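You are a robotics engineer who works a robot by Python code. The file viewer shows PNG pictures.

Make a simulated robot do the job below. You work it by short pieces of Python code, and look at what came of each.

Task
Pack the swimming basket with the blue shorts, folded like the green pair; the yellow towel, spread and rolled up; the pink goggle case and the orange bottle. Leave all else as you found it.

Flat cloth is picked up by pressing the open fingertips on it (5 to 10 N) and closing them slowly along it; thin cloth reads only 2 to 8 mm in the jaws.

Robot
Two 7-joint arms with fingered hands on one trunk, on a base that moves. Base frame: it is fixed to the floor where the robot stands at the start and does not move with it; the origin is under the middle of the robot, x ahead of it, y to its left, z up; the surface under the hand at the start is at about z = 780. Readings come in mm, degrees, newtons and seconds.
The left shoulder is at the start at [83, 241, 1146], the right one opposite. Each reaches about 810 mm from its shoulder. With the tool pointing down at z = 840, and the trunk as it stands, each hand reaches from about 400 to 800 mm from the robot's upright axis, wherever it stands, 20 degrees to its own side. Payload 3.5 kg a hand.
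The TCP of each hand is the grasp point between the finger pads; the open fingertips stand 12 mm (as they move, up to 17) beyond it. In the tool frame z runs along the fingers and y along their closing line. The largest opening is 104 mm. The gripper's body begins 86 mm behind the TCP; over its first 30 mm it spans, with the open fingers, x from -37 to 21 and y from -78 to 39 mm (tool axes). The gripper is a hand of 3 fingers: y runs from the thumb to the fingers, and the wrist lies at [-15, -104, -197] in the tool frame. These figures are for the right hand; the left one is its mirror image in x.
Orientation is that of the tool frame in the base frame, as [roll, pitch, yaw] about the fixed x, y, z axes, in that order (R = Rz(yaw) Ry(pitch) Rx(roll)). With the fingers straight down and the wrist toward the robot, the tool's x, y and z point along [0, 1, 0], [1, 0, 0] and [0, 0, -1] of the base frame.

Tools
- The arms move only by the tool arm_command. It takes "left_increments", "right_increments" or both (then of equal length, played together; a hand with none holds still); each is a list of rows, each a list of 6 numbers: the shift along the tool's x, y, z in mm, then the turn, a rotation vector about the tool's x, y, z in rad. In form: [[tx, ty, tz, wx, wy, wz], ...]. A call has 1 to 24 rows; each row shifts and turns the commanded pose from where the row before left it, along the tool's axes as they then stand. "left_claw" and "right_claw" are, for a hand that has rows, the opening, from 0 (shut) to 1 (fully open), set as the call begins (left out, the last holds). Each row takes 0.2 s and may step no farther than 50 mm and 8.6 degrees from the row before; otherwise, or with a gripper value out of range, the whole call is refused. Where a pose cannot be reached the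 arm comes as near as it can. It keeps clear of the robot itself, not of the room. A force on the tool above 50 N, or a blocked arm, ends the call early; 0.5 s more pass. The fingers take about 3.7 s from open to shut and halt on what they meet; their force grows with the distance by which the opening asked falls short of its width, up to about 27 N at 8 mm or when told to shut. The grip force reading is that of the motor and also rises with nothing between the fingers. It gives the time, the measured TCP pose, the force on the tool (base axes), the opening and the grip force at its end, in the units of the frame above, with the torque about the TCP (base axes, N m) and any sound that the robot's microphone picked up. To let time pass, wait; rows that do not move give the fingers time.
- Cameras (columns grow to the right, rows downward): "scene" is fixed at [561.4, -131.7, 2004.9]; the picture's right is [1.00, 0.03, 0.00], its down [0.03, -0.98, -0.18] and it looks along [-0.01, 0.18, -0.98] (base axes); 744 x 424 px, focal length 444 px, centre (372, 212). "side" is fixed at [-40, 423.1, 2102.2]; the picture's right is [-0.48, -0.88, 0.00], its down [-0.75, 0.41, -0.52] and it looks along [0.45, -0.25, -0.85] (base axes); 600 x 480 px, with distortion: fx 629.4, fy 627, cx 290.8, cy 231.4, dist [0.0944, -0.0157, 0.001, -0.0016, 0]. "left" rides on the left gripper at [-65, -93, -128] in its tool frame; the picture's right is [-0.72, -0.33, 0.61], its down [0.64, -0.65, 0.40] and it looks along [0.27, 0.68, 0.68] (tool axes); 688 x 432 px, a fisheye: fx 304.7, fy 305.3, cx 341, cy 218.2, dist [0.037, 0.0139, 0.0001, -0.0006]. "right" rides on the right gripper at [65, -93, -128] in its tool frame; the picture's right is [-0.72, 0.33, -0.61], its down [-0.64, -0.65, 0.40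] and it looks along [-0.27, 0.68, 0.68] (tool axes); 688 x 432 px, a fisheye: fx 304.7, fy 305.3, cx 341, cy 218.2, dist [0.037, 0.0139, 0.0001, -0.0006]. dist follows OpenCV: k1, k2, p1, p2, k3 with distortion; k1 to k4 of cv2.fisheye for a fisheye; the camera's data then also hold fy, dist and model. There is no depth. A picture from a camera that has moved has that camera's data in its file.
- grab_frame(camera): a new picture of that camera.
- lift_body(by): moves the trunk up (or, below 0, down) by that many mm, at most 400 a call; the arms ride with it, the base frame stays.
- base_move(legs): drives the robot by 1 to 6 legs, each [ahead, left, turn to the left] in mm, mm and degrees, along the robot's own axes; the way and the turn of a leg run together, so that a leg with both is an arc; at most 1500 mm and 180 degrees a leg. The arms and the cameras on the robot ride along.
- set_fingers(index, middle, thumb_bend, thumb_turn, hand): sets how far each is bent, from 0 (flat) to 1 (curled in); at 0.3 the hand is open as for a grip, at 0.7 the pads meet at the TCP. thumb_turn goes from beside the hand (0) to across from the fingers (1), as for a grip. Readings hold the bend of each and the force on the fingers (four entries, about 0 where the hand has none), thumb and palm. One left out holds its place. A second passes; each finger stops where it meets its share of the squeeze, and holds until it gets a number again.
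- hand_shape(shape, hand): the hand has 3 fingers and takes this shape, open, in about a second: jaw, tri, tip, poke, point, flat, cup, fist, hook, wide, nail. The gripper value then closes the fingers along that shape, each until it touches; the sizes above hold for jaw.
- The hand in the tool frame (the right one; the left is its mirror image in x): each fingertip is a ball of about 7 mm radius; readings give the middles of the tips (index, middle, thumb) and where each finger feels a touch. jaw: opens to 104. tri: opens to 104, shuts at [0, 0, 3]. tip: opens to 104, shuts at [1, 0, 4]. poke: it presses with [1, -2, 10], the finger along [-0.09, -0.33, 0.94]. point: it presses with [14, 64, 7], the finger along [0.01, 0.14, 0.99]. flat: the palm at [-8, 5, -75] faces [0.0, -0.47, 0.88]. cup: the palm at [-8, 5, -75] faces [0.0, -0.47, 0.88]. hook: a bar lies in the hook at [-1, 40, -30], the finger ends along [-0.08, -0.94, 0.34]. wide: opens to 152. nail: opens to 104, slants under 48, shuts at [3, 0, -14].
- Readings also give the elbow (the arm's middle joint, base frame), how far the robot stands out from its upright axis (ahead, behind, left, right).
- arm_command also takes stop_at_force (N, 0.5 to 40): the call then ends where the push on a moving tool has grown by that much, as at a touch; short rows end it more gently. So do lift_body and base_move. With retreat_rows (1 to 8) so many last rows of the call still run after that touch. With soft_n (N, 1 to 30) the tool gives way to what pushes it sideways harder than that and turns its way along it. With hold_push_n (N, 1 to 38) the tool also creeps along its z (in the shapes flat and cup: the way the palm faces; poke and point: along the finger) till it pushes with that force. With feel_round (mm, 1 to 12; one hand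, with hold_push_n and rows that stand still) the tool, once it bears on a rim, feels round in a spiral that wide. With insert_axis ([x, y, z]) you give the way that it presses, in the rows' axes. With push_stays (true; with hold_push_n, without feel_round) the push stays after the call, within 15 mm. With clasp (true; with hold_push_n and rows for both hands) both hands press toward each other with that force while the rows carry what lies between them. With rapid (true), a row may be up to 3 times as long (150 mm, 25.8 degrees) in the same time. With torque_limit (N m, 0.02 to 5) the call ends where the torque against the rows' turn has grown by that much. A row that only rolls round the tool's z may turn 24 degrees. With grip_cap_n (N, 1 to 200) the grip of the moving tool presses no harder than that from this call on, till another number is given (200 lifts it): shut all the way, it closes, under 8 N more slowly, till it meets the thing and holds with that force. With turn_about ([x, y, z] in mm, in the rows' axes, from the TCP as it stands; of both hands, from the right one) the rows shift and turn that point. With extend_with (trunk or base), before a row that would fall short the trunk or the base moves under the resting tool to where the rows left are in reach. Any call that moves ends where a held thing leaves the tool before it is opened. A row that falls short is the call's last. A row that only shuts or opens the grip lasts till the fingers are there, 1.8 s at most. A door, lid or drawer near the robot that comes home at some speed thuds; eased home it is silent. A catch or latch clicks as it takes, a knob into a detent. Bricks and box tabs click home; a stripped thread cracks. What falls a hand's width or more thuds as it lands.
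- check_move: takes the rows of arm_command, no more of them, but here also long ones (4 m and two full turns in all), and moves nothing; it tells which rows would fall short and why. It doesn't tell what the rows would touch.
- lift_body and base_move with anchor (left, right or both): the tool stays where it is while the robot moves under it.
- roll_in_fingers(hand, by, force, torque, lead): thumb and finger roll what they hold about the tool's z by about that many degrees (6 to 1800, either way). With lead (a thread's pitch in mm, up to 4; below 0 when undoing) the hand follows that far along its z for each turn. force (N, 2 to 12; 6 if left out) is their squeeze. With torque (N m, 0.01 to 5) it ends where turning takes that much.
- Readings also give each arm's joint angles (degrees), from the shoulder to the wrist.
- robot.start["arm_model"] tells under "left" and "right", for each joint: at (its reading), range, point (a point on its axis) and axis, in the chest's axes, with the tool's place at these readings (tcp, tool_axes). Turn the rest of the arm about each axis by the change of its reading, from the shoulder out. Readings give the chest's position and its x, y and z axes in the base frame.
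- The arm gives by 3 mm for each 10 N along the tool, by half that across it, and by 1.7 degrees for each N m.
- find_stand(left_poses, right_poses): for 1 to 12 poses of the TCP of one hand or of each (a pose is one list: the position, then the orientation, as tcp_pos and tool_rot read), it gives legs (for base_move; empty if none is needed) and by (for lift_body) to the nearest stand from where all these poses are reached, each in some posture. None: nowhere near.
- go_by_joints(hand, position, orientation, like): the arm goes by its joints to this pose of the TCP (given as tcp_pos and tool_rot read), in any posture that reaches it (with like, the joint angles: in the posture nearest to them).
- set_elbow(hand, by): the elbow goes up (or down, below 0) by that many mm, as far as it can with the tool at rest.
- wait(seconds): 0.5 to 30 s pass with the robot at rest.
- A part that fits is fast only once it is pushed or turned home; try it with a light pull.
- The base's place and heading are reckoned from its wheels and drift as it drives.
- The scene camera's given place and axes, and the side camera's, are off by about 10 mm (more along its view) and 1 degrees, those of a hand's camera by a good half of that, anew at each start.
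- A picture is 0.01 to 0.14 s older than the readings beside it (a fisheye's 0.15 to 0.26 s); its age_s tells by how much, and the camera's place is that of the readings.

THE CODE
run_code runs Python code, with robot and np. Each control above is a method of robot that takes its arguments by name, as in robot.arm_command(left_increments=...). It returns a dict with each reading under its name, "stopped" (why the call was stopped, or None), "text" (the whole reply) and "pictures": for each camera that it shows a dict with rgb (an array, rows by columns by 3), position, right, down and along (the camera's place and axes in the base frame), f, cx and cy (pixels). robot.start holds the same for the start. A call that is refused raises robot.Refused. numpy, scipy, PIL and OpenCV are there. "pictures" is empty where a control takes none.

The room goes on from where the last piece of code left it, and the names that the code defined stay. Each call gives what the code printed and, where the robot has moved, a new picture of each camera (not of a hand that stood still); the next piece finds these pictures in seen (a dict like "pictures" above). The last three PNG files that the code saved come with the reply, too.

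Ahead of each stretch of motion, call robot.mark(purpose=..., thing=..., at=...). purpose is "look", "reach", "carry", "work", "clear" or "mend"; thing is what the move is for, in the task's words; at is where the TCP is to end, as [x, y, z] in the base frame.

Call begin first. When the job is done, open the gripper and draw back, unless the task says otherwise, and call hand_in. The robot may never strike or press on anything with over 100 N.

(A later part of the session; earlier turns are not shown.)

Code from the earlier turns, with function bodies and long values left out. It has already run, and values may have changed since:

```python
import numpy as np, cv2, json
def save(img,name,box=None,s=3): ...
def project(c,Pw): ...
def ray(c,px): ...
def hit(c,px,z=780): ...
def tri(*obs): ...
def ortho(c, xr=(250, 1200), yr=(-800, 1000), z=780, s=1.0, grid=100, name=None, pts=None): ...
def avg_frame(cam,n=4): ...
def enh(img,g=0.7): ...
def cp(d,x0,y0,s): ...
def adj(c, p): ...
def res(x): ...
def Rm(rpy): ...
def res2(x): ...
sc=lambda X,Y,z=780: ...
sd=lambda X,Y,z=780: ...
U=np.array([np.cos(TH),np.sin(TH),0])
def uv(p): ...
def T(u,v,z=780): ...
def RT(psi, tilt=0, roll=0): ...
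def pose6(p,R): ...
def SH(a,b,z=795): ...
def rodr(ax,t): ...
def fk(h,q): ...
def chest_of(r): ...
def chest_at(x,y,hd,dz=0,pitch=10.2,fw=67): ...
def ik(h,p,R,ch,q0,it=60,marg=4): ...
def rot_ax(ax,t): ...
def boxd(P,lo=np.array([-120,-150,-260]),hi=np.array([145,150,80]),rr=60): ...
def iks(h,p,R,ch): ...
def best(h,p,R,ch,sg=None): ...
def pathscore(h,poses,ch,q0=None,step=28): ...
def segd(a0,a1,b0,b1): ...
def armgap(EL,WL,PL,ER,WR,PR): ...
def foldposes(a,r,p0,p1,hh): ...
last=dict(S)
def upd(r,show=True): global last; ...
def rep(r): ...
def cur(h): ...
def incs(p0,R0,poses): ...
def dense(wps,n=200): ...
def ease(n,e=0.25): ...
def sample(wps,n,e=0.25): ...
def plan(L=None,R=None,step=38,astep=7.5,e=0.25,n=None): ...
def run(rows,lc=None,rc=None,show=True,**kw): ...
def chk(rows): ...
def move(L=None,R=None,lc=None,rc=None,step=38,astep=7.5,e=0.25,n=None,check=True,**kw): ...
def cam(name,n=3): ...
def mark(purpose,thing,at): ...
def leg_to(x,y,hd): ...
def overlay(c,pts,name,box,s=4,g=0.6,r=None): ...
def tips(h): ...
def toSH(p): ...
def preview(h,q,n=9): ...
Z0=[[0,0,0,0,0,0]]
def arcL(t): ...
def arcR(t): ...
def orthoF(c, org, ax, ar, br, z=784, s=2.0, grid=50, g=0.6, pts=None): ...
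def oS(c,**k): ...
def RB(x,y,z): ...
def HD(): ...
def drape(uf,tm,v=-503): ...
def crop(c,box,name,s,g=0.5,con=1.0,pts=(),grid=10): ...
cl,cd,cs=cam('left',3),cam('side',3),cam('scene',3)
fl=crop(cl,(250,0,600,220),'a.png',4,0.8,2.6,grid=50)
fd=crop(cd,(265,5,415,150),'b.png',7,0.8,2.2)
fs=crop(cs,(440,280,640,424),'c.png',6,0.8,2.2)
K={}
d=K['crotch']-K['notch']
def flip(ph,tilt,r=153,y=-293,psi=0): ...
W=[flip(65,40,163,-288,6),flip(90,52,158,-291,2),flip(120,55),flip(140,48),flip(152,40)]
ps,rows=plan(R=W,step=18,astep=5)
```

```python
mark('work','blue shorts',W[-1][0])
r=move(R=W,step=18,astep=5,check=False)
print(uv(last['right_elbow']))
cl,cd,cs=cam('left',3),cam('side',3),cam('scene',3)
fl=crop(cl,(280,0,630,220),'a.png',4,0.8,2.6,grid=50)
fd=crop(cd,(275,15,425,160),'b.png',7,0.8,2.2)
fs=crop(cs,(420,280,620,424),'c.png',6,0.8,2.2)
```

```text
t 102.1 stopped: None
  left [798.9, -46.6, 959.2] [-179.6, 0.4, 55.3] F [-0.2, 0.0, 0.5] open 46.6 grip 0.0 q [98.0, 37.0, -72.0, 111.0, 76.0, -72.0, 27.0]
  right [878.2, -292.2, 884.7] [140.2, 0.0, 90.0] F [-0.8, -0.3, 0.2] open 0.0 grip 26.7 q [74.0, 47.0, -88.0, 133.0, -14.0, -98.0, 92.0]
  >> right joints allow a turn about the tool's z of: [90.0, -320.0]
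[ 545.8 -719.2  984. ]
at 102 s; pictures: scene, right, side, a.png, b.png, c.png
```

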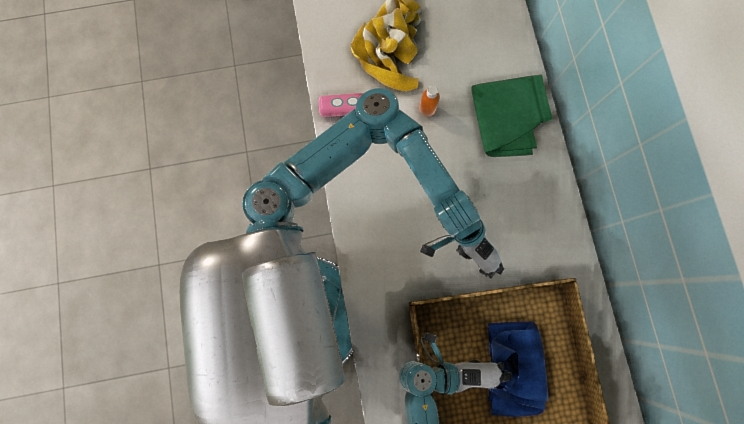

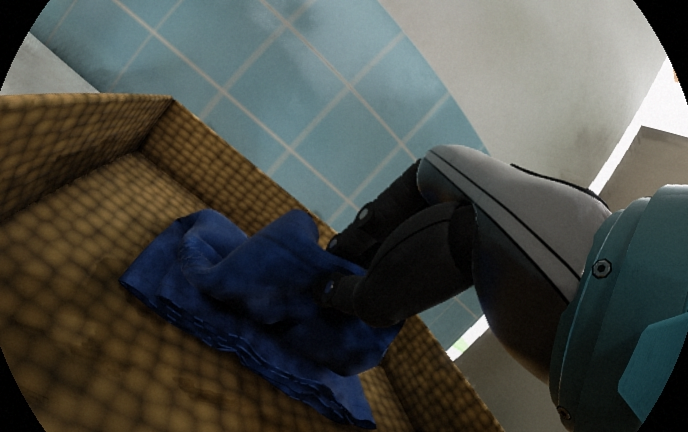

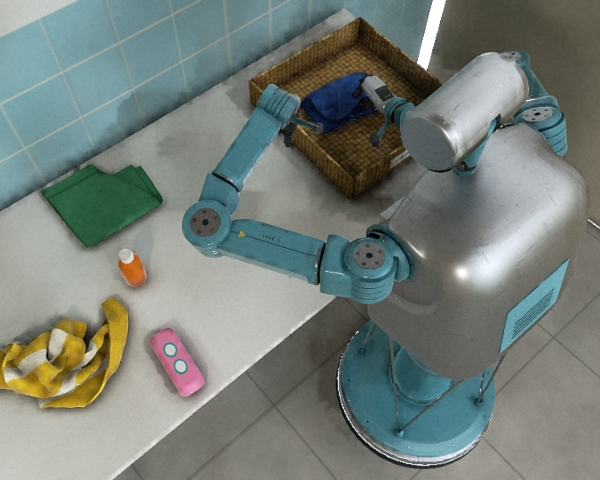

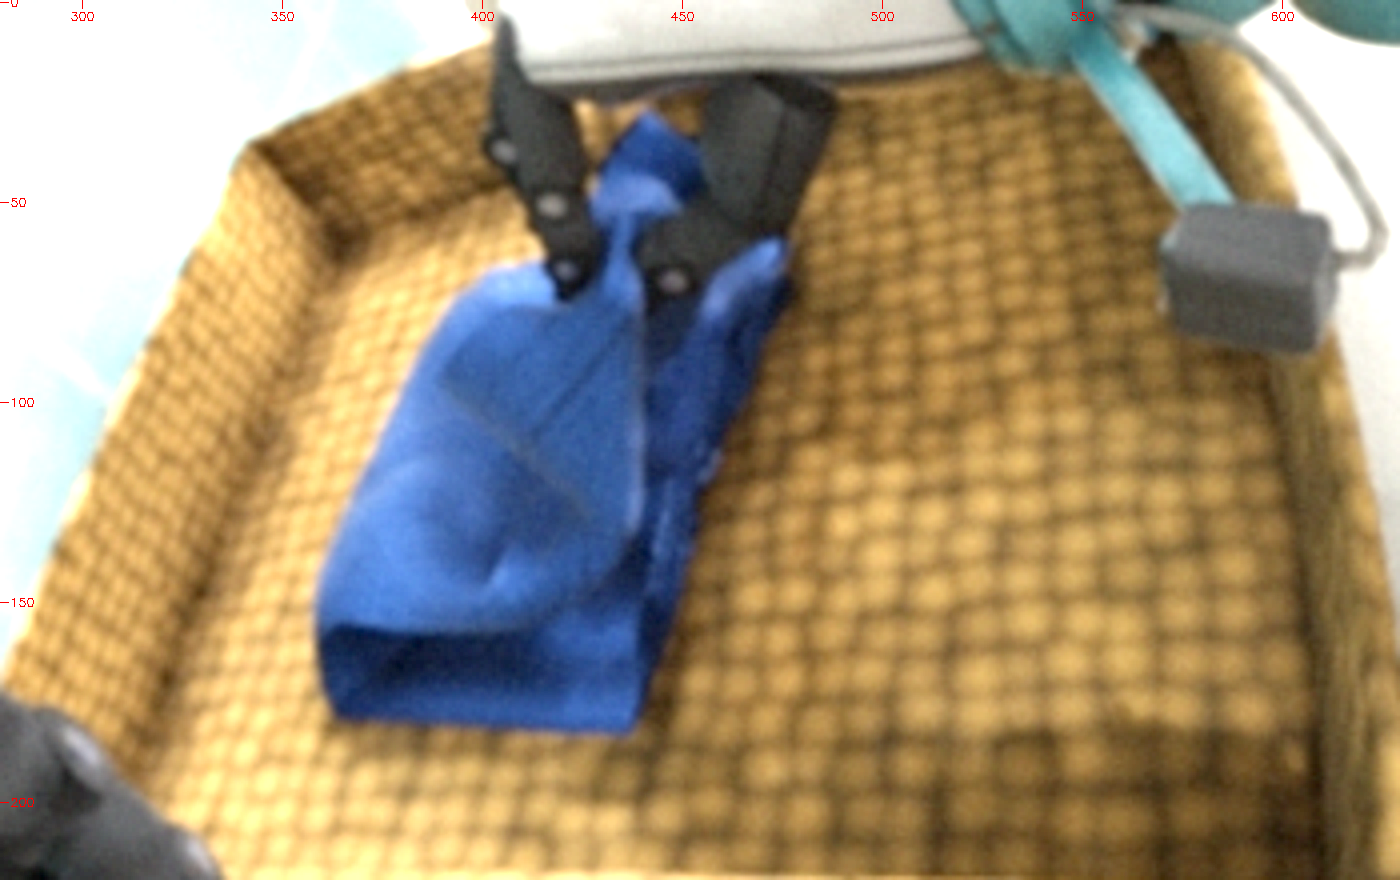

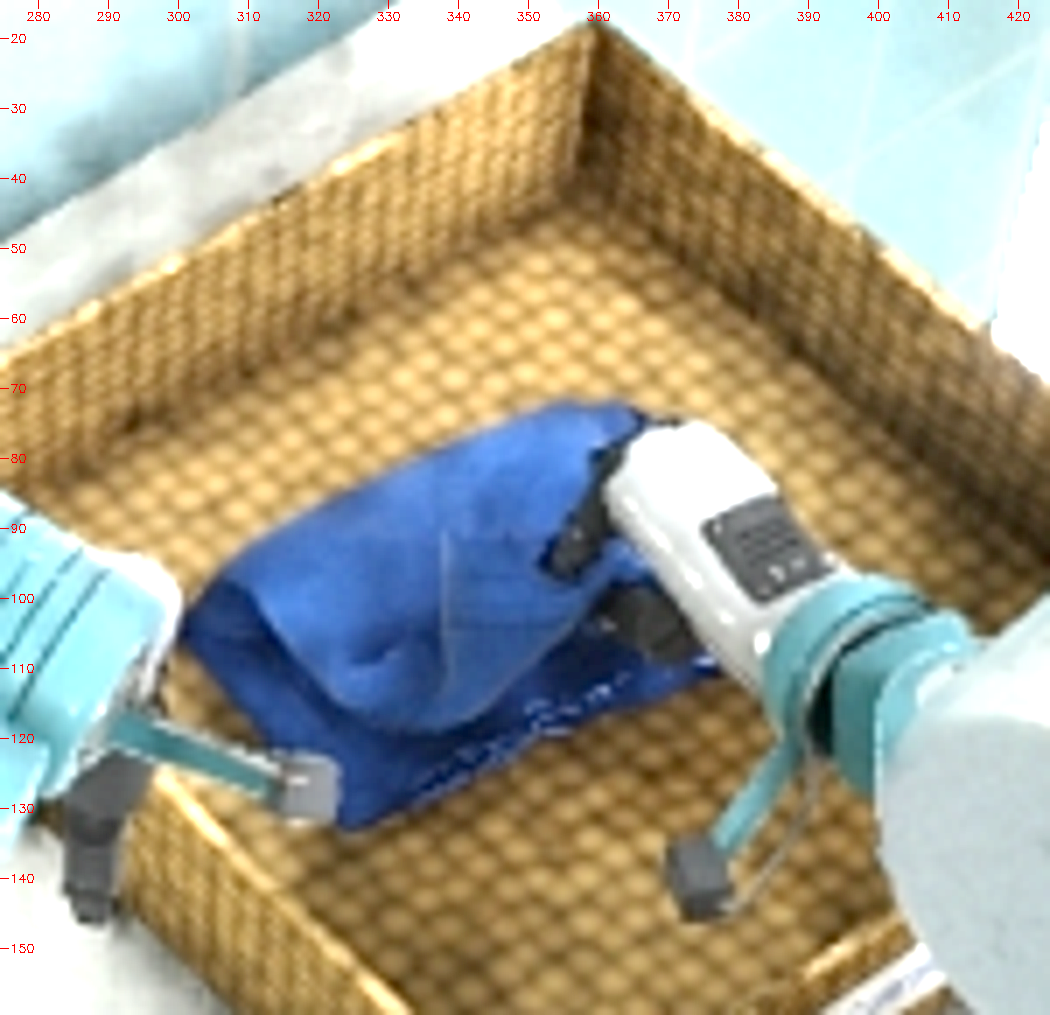

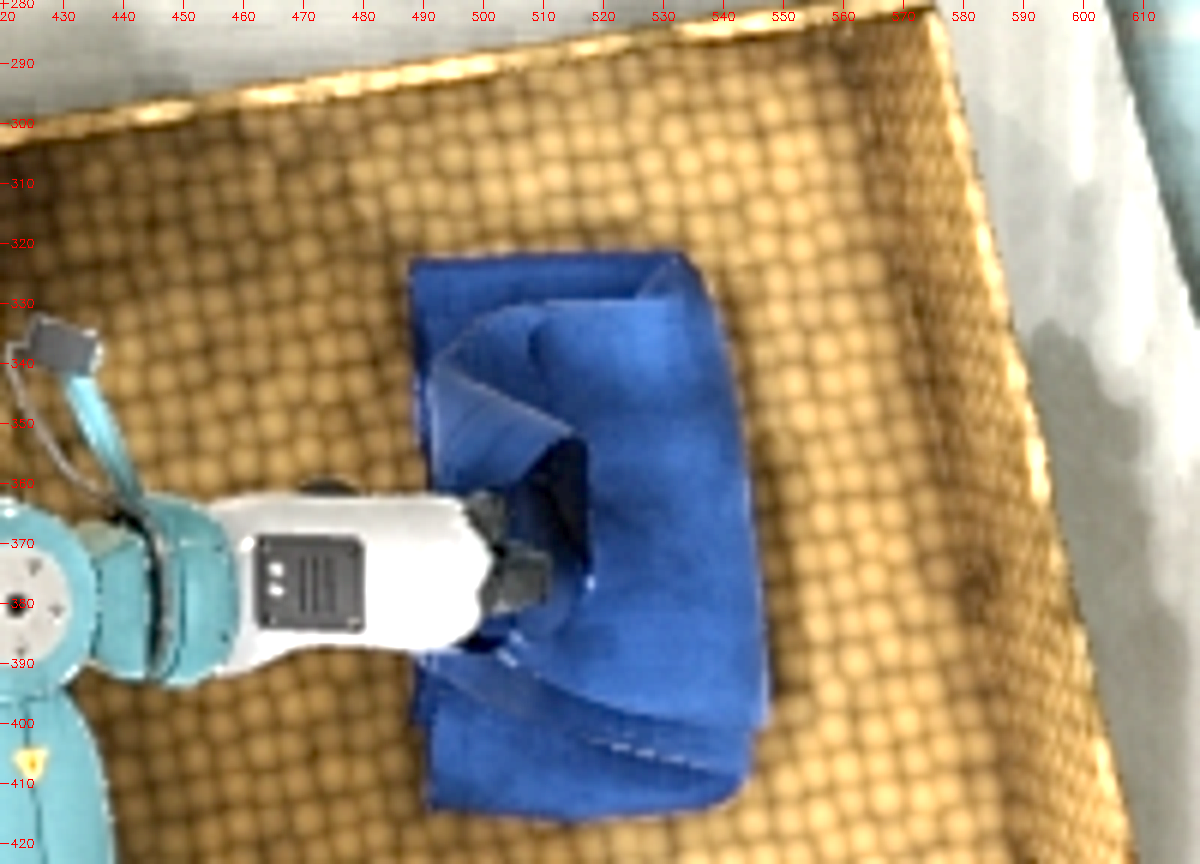

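```python
mark('work','blue shorts',[858,-290,845])
r=move(R=[(np.array([858,-290,845.]),RT(0,28))],step=12)
mark('clear','blue shorts',[858,-290,845])
r=upd(robot.arm_command(right_increments=Z0*5,right_claw=0.3))
cl,cd,cs,cr=cam('left',3),cam('side',3),cam('scene',3),cam('right',2)
fl=crop(cl,(280,0,630,220),'a.png',4,0.8,2.6,grid=50)
fd=crop(cd,(275,15,425,160),'b.png',7,0.8,2.2)
fs=crop(cs,(420,280,620,424),'c.png',6,0.8,2.2)
```

```text
every row is in reach
t 103.6 stopped: None
  left [798.9, -46.6, 959.3] [-179.6, 0.4, 55.3] F [-0.2, 0.4, 0.2] open 46.6 grip 0.1 q [98.0, 37.0, -72.0, 111.0, 76.0, -72.0, 27.0]
  right [857.6, -289.5, 845.1] [151.8, -0.1, 89.9] F [-0.9, 0.4, 0.3] open 0.0 grip 26.9 q [71.0, 46.0, -85.0, 133.0, -4.0, -97.0, 92.0]
  >> right joints allow a turn about the tool's z of: [20.0, -310.0]
t 105.4 stopped: None
  left [798.9, -46.6, 959.3] [-179.6, 0.4, 55.3] F [-0.1, 0.4, 0.3] open 46.6 grip 0.0 q [98.0, 37.0, -72.0, 111.0, 76.0, -72.0, 27.0]
  right [857.5, -289.5, 845.2] [151.8, -0.1, 89.9] F [-1.2, 0.2, 0.3] open 33.8 grip 0.1 q [71.0, 46.0, -85.0, 133.0, -4.0, -98.0, 92.0]
  >> right joints allow a turn about the tool's z of: [20.0, -310.0]
at 105 s; pictures: scene, right, side, a.png, b.png, c.png
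```

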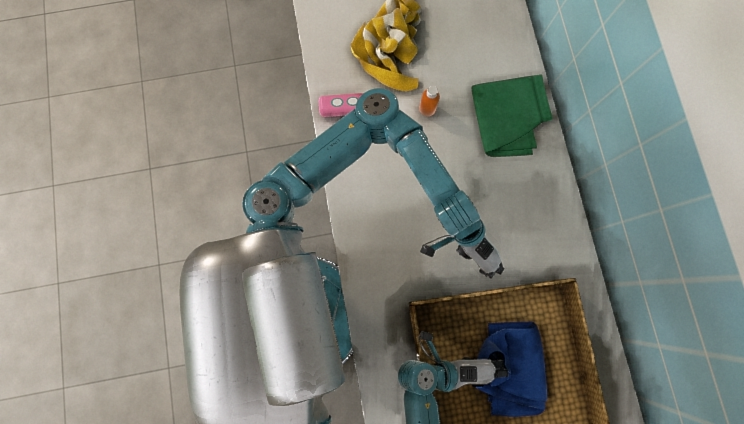

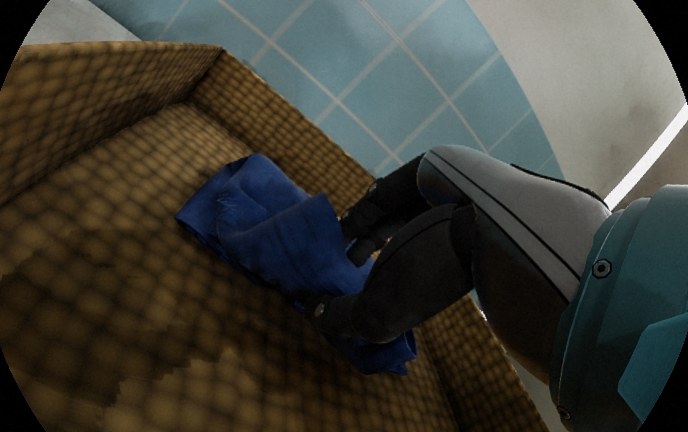

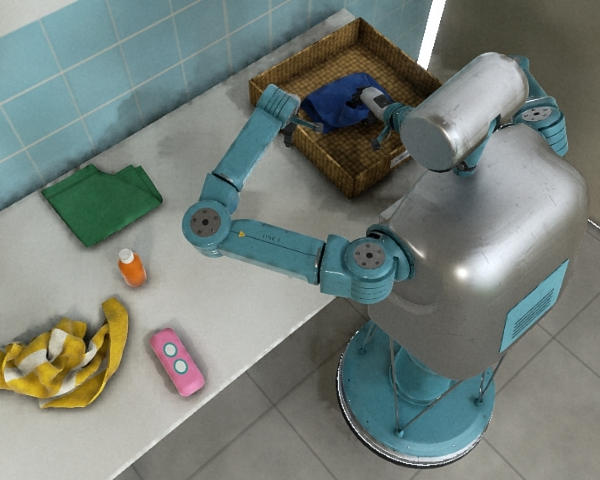

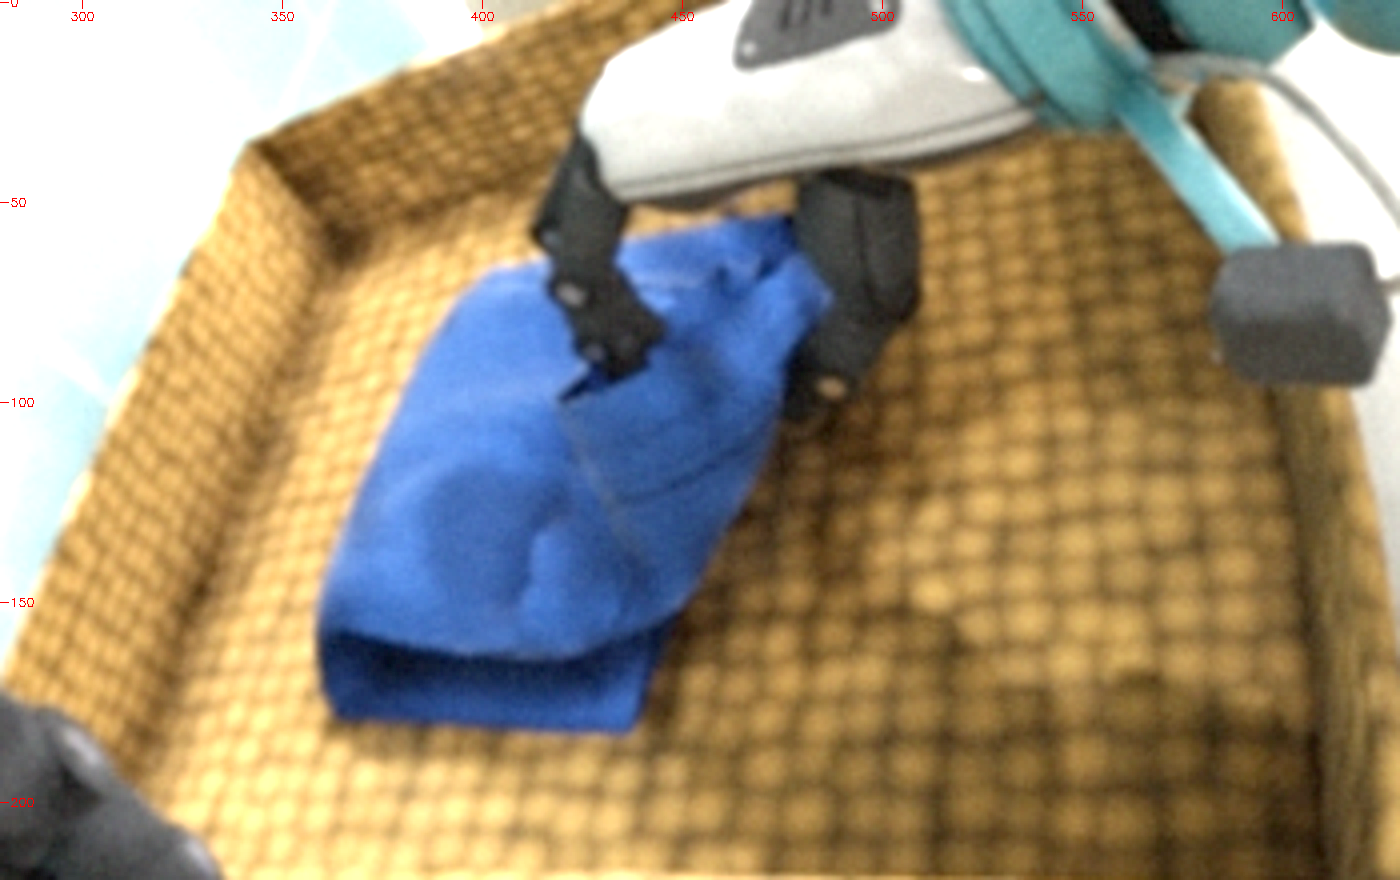

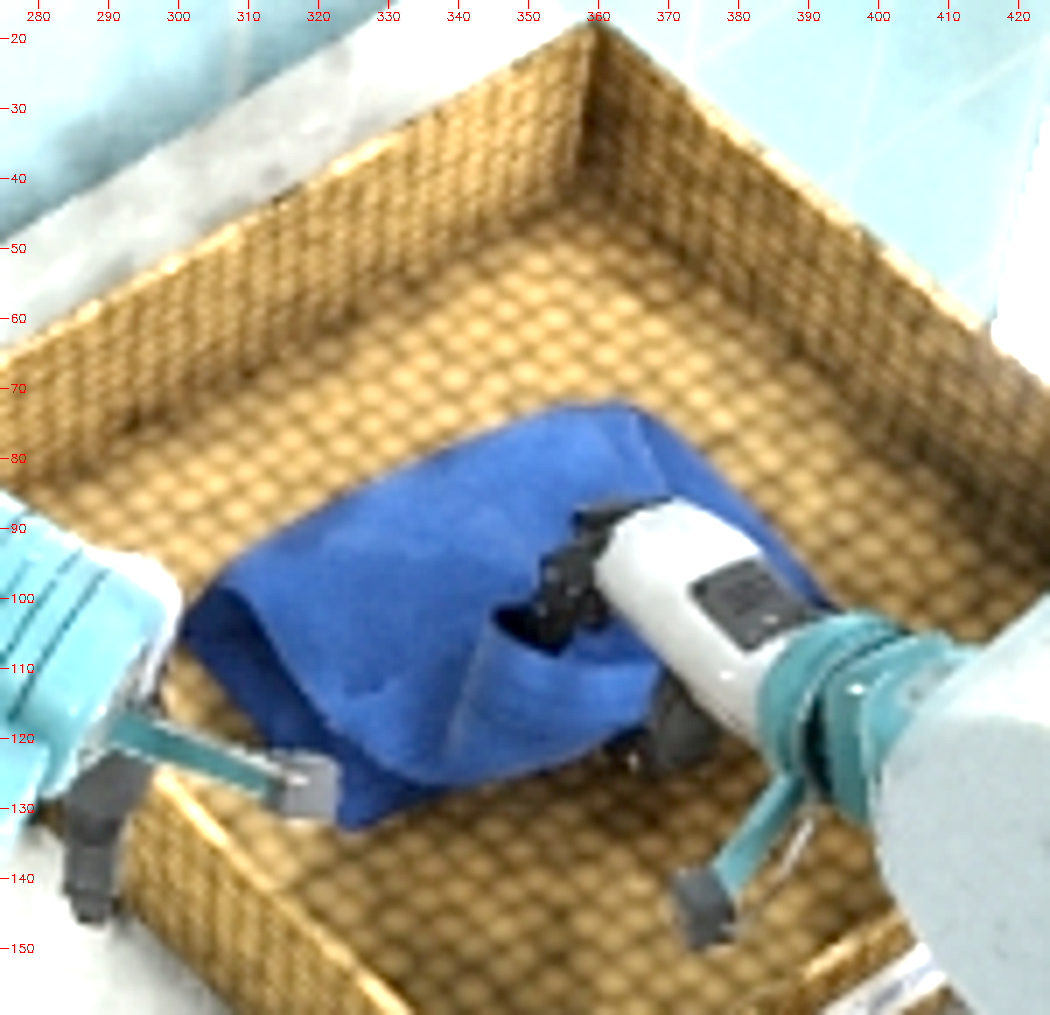

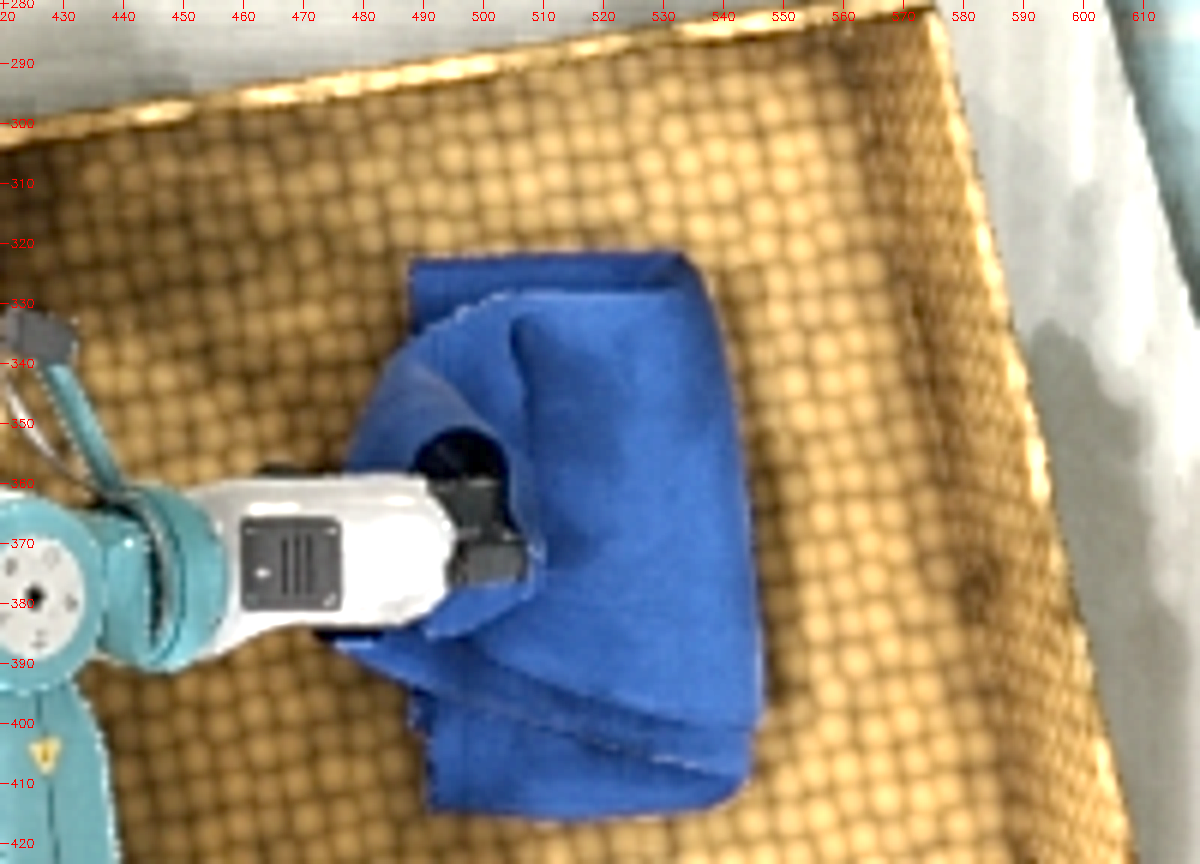

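```python
mark('work','blue shorts',[775,-258,826])
r=move(R=[(np.array([820,-276,832.]),RT(6,14)),(np.array([775,-258,826.]),RT(14,0))],step=10)
cl,cd,cs,cr=cam('left',3),cam('side',3),cam('scene',3),cam('right',2)
fl=crop(cl,(280,0,630,220),'a.png',4,0.8,2.6,grid=50)
fd=crop(cd,(275,15,425,160),'b.png',7,0.8,2.2)
fs=crop(cs,(420,280,620,424),'c.png',6,0.8,2.2)
```

```text
every row is in reach
t 108.5 stopped: None
  left [798.9, -46.6, 959.3] [-179.6, 0.4, 55.3] F [-0.4, 0.4, 0.3] open 46.6 grip 0.0 q [98.0, 37.0, -72.0, 111.0, 76.0, -72.0, 27.0]
  right [775.2, -258.0, 825.9] [179.9, 0.0, 103.9] F [-0.5, -0.5, 0.0] open 30.3 grip 0.0 q [76.0, 44.0, -78.0, 136.0, 34.0, -94.0, 82.0]
  >> right joints allow a turn about the tool's z of: [80.0, -250.0]
at 109 s; pictures: scene, right, side, a.png, b.png, c.png
```

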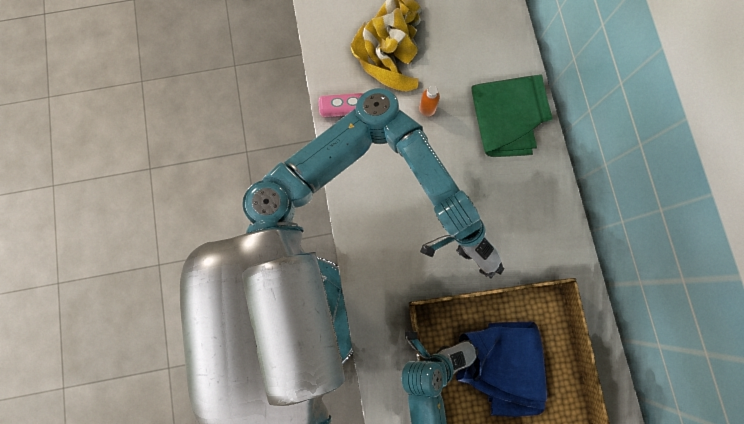

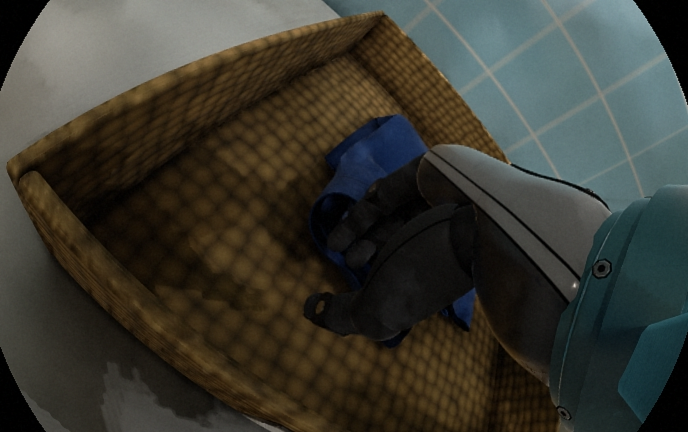

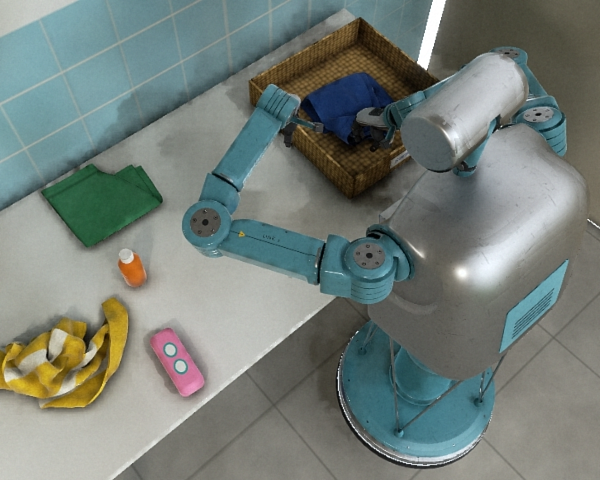

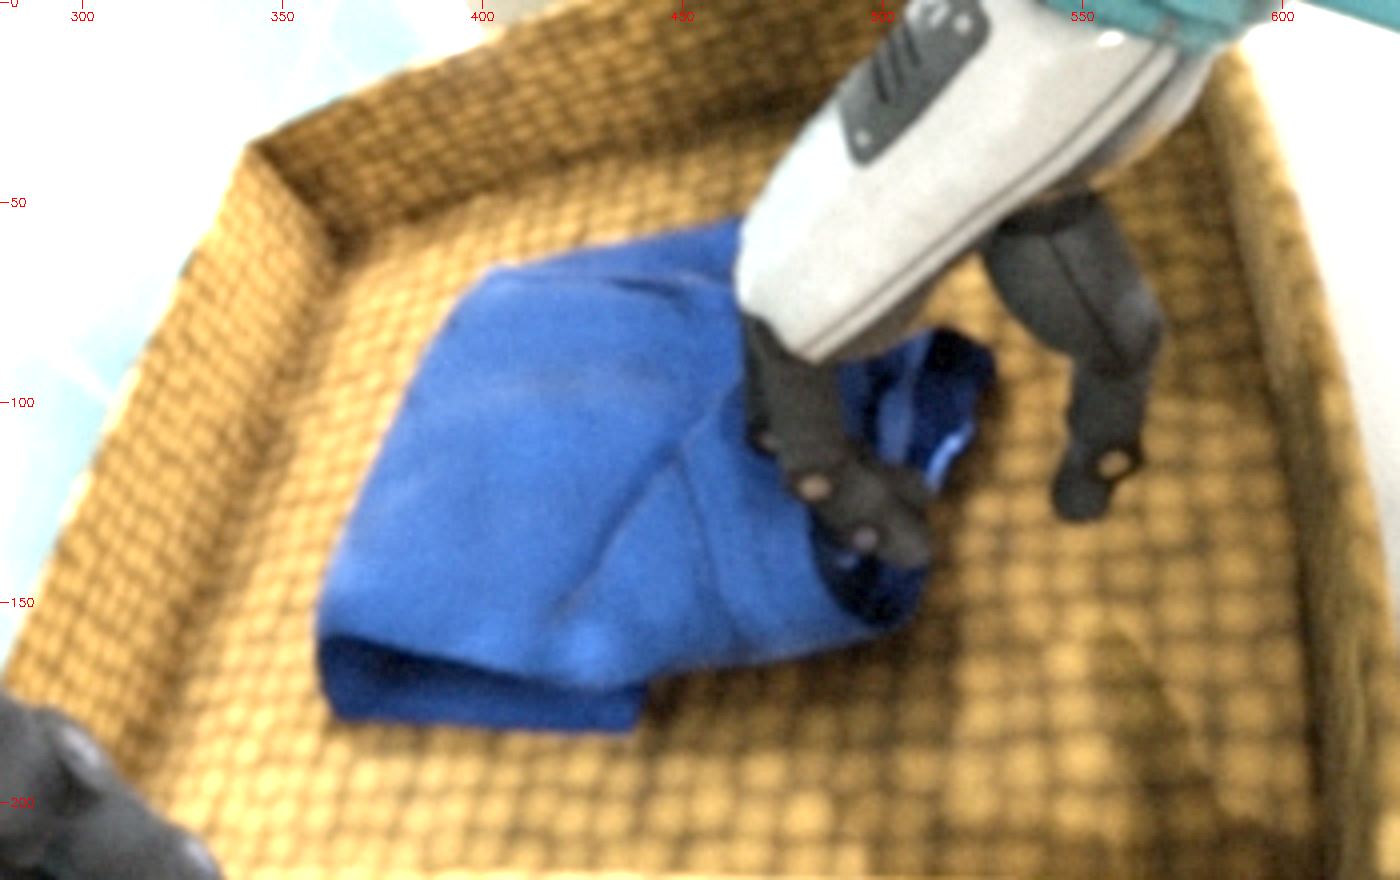

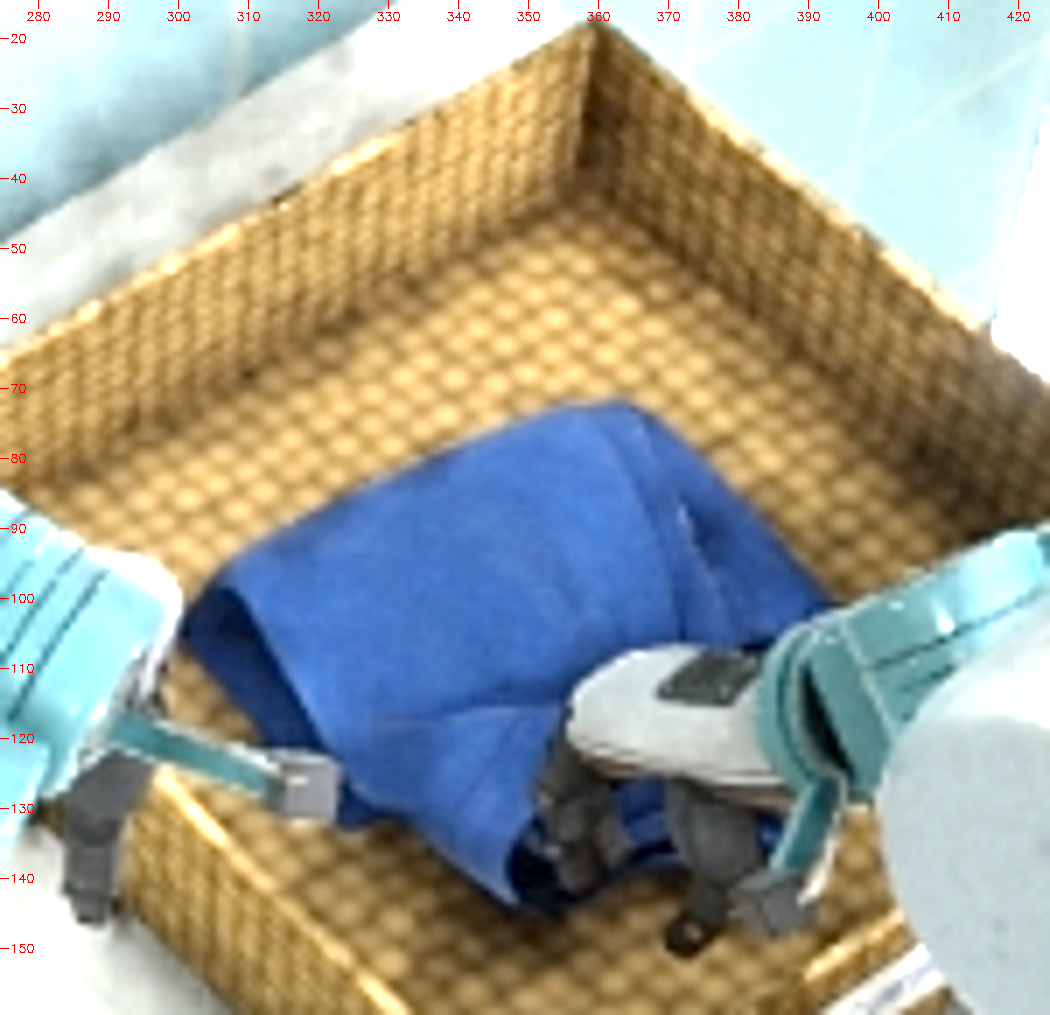

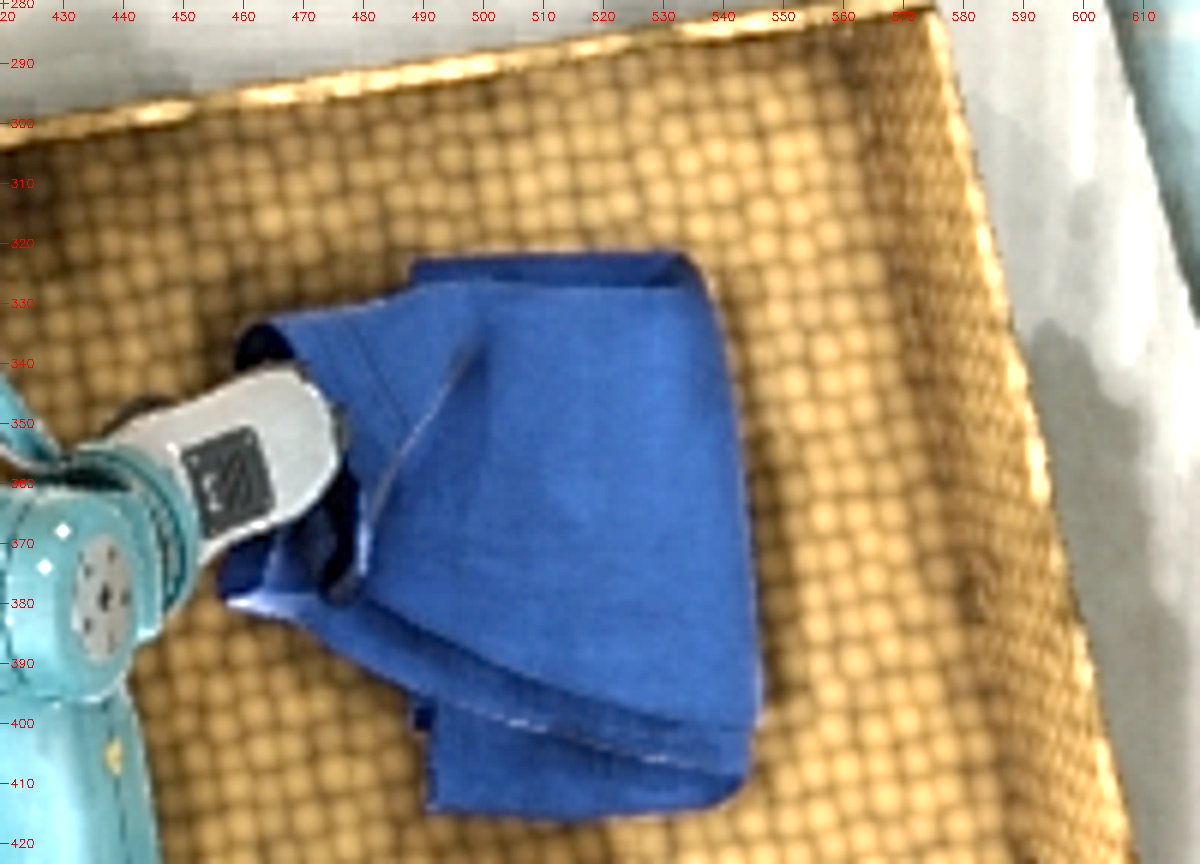

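```python
mark('clear','blue shorts',T(690,-420,960))
r=move(R=[(np.array([762,-260,838.]),RT(20,-6)),(np.array([762,-262,880.]),RT(28,-6)),(T(700,-400,960),RT(50,0))],step=26)
cl,cd,cs,cr=cam('left',3),cam('side',3),cam('scene',3),cam('right',3)
fl=crop(cl,(280,0,630,220),'a.png',4,0.8,2.6,grid=50)
fd=crop(cd,(275,15,425,160),'b.png',7,0.8,2.2)
fs=crop(cs,(420,280,620,424),'c.png',6,0.8,2.2)
```

```text
every row is in reach
t 111.2 stopped: None
  left [798.9, -46.6, 959.2] [-179.6, 0.4, 55.3] F [-0.1, 0.4, 0.3] open 46.6 grip 0.0 q [98.0, 37.0, -72.0, 111.0, 76.0, -72.0, 27.0]
  right [769.4, -242.1, 959.6] [-179.8, -0.2, 140.2] F [-0.7, -0.1, 0.3] open 30.3 grip 0.0 q [91.0, 49.0, -62.0, 132.0, 72.0, -81.0, 41.0]
  >> right joints allow a turn about the tool's z of: [160.0, -210.0]
at 111 s; pictures: scene, right, side, a.png, b.png, c.png
```

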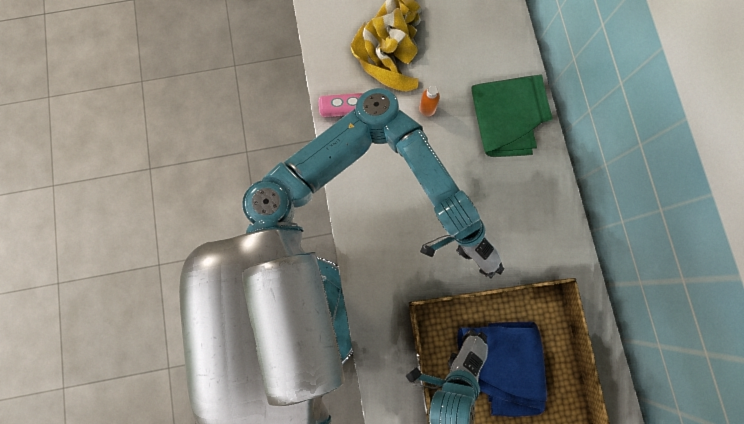

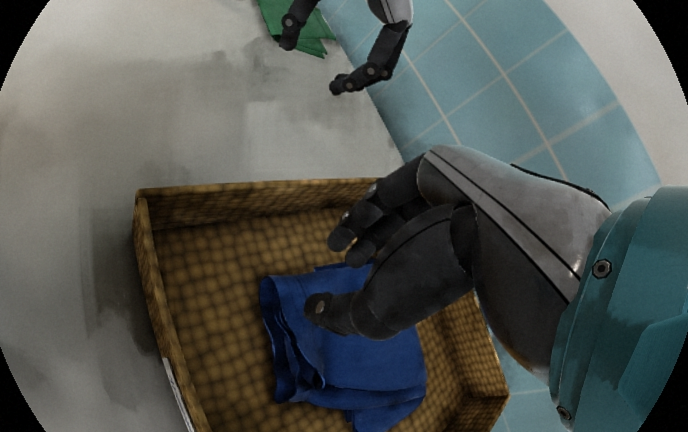

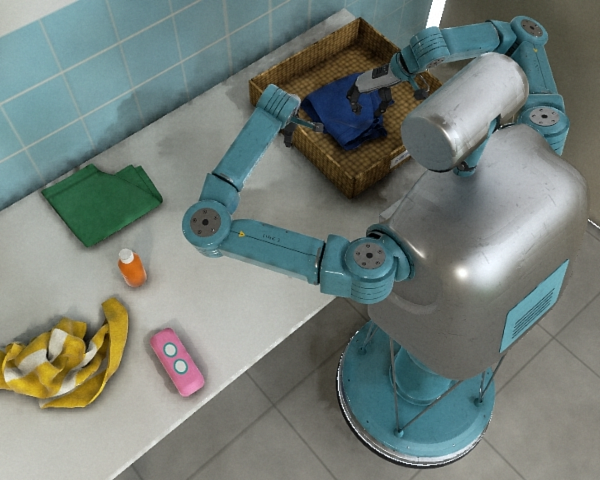

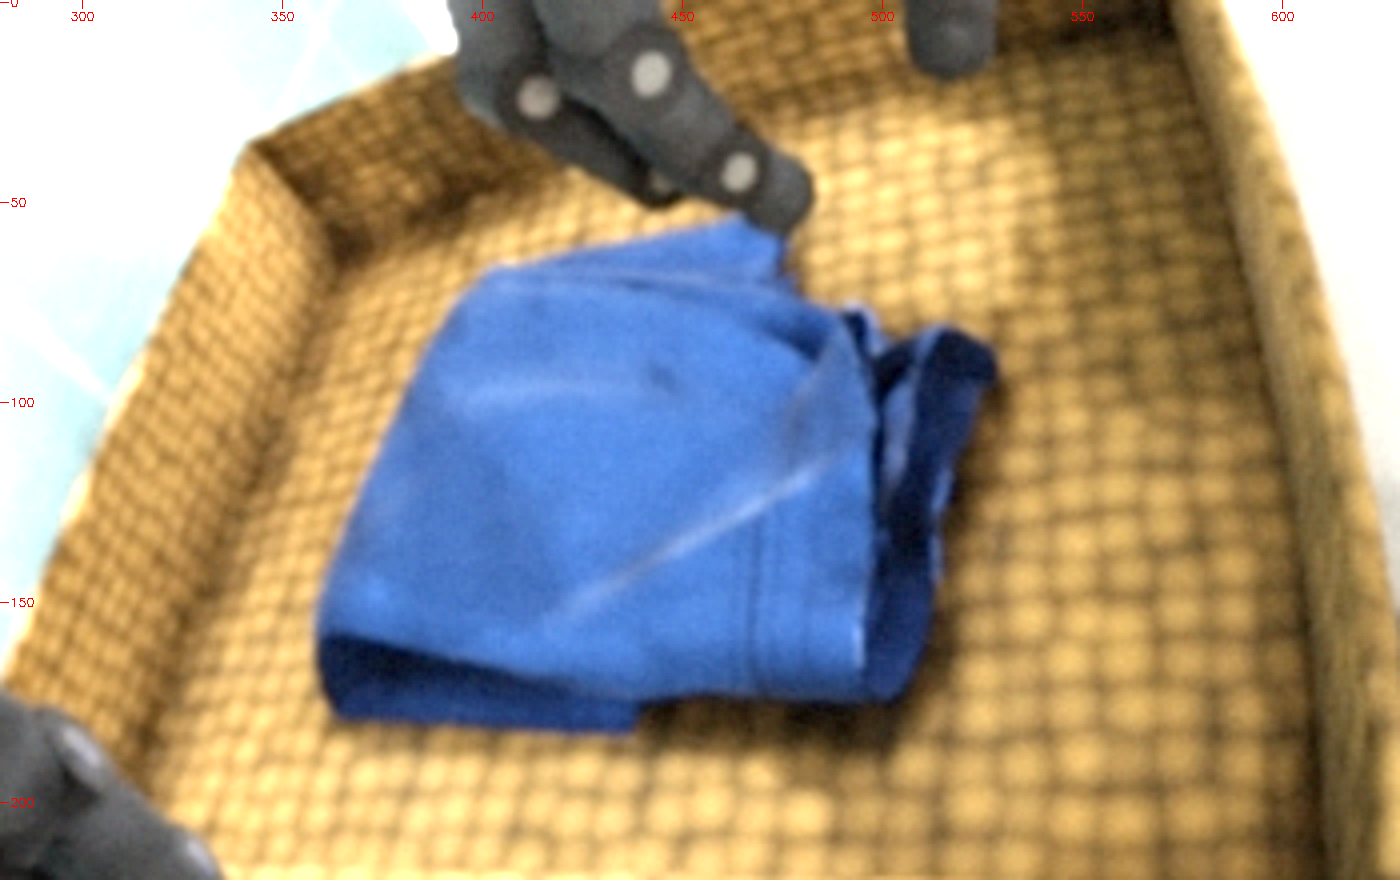

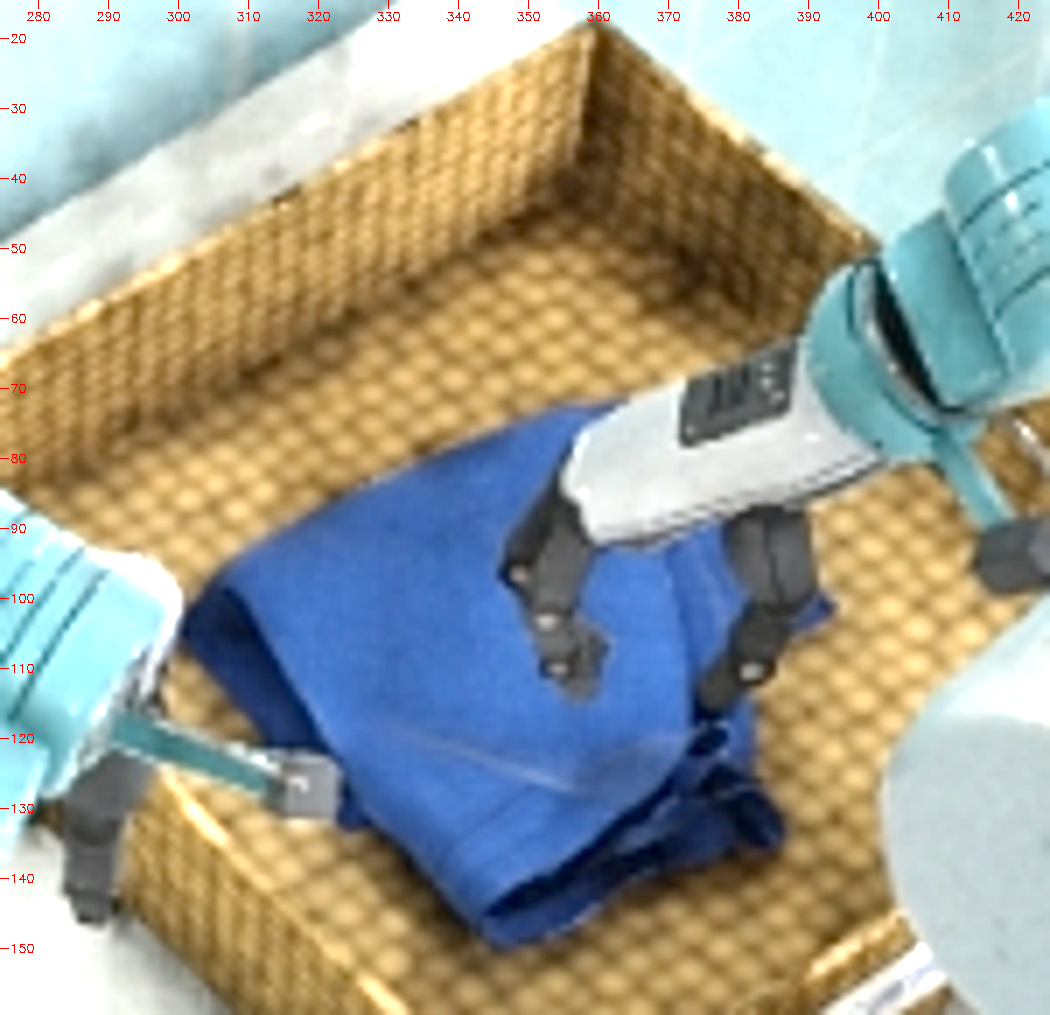

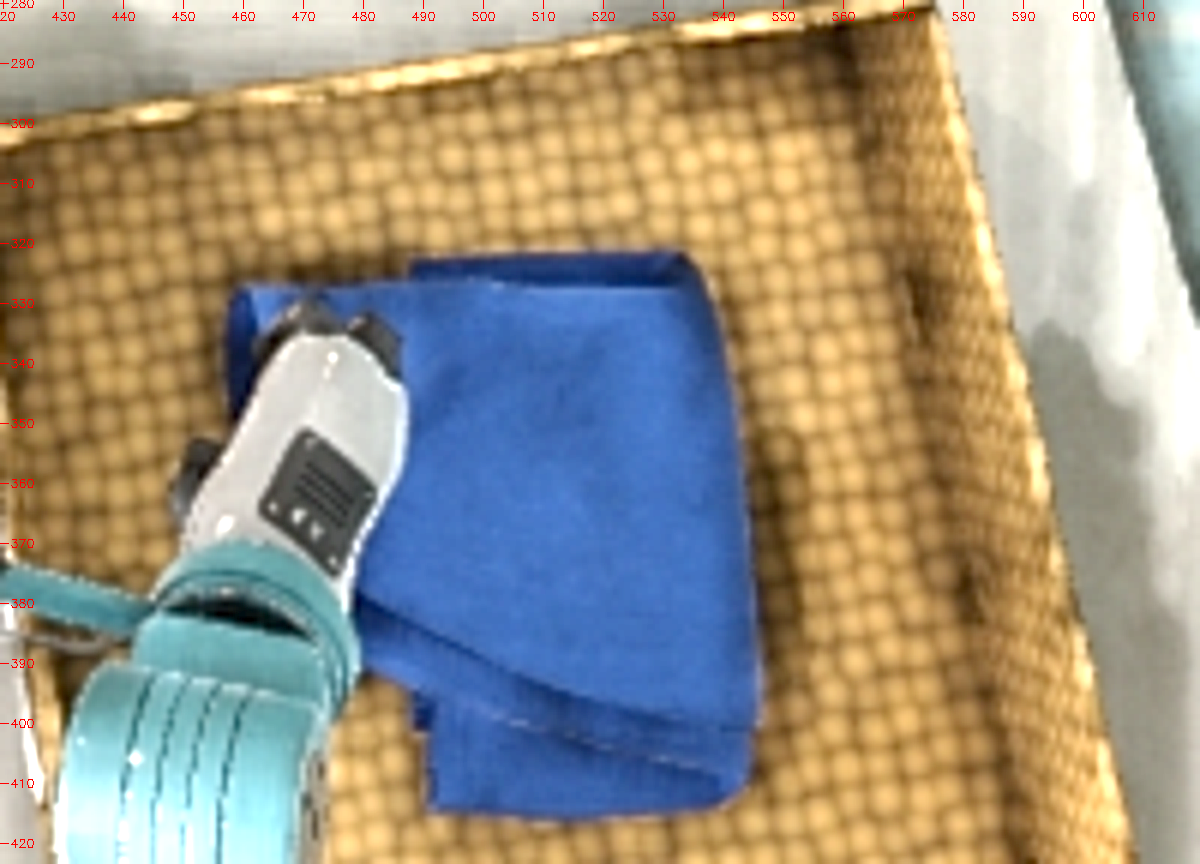

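```python
cl,cd,cs,cr=cam('left',6),cam('side',6),cam('scene',6),cam('right',6)
fr=crop(cr,(240,240,450,432),'a.png',6,0.8,3.2,grid=20)
fl=crop(cl,(350,30,550,195),'b.png',6,0.8,2.8,grid=20)
fd=crop(cd,(295,65,400,155),'c.png',11,0.8,2.4)
```

```text
at 111 s; pictures: a.png, b.png, c.png
```

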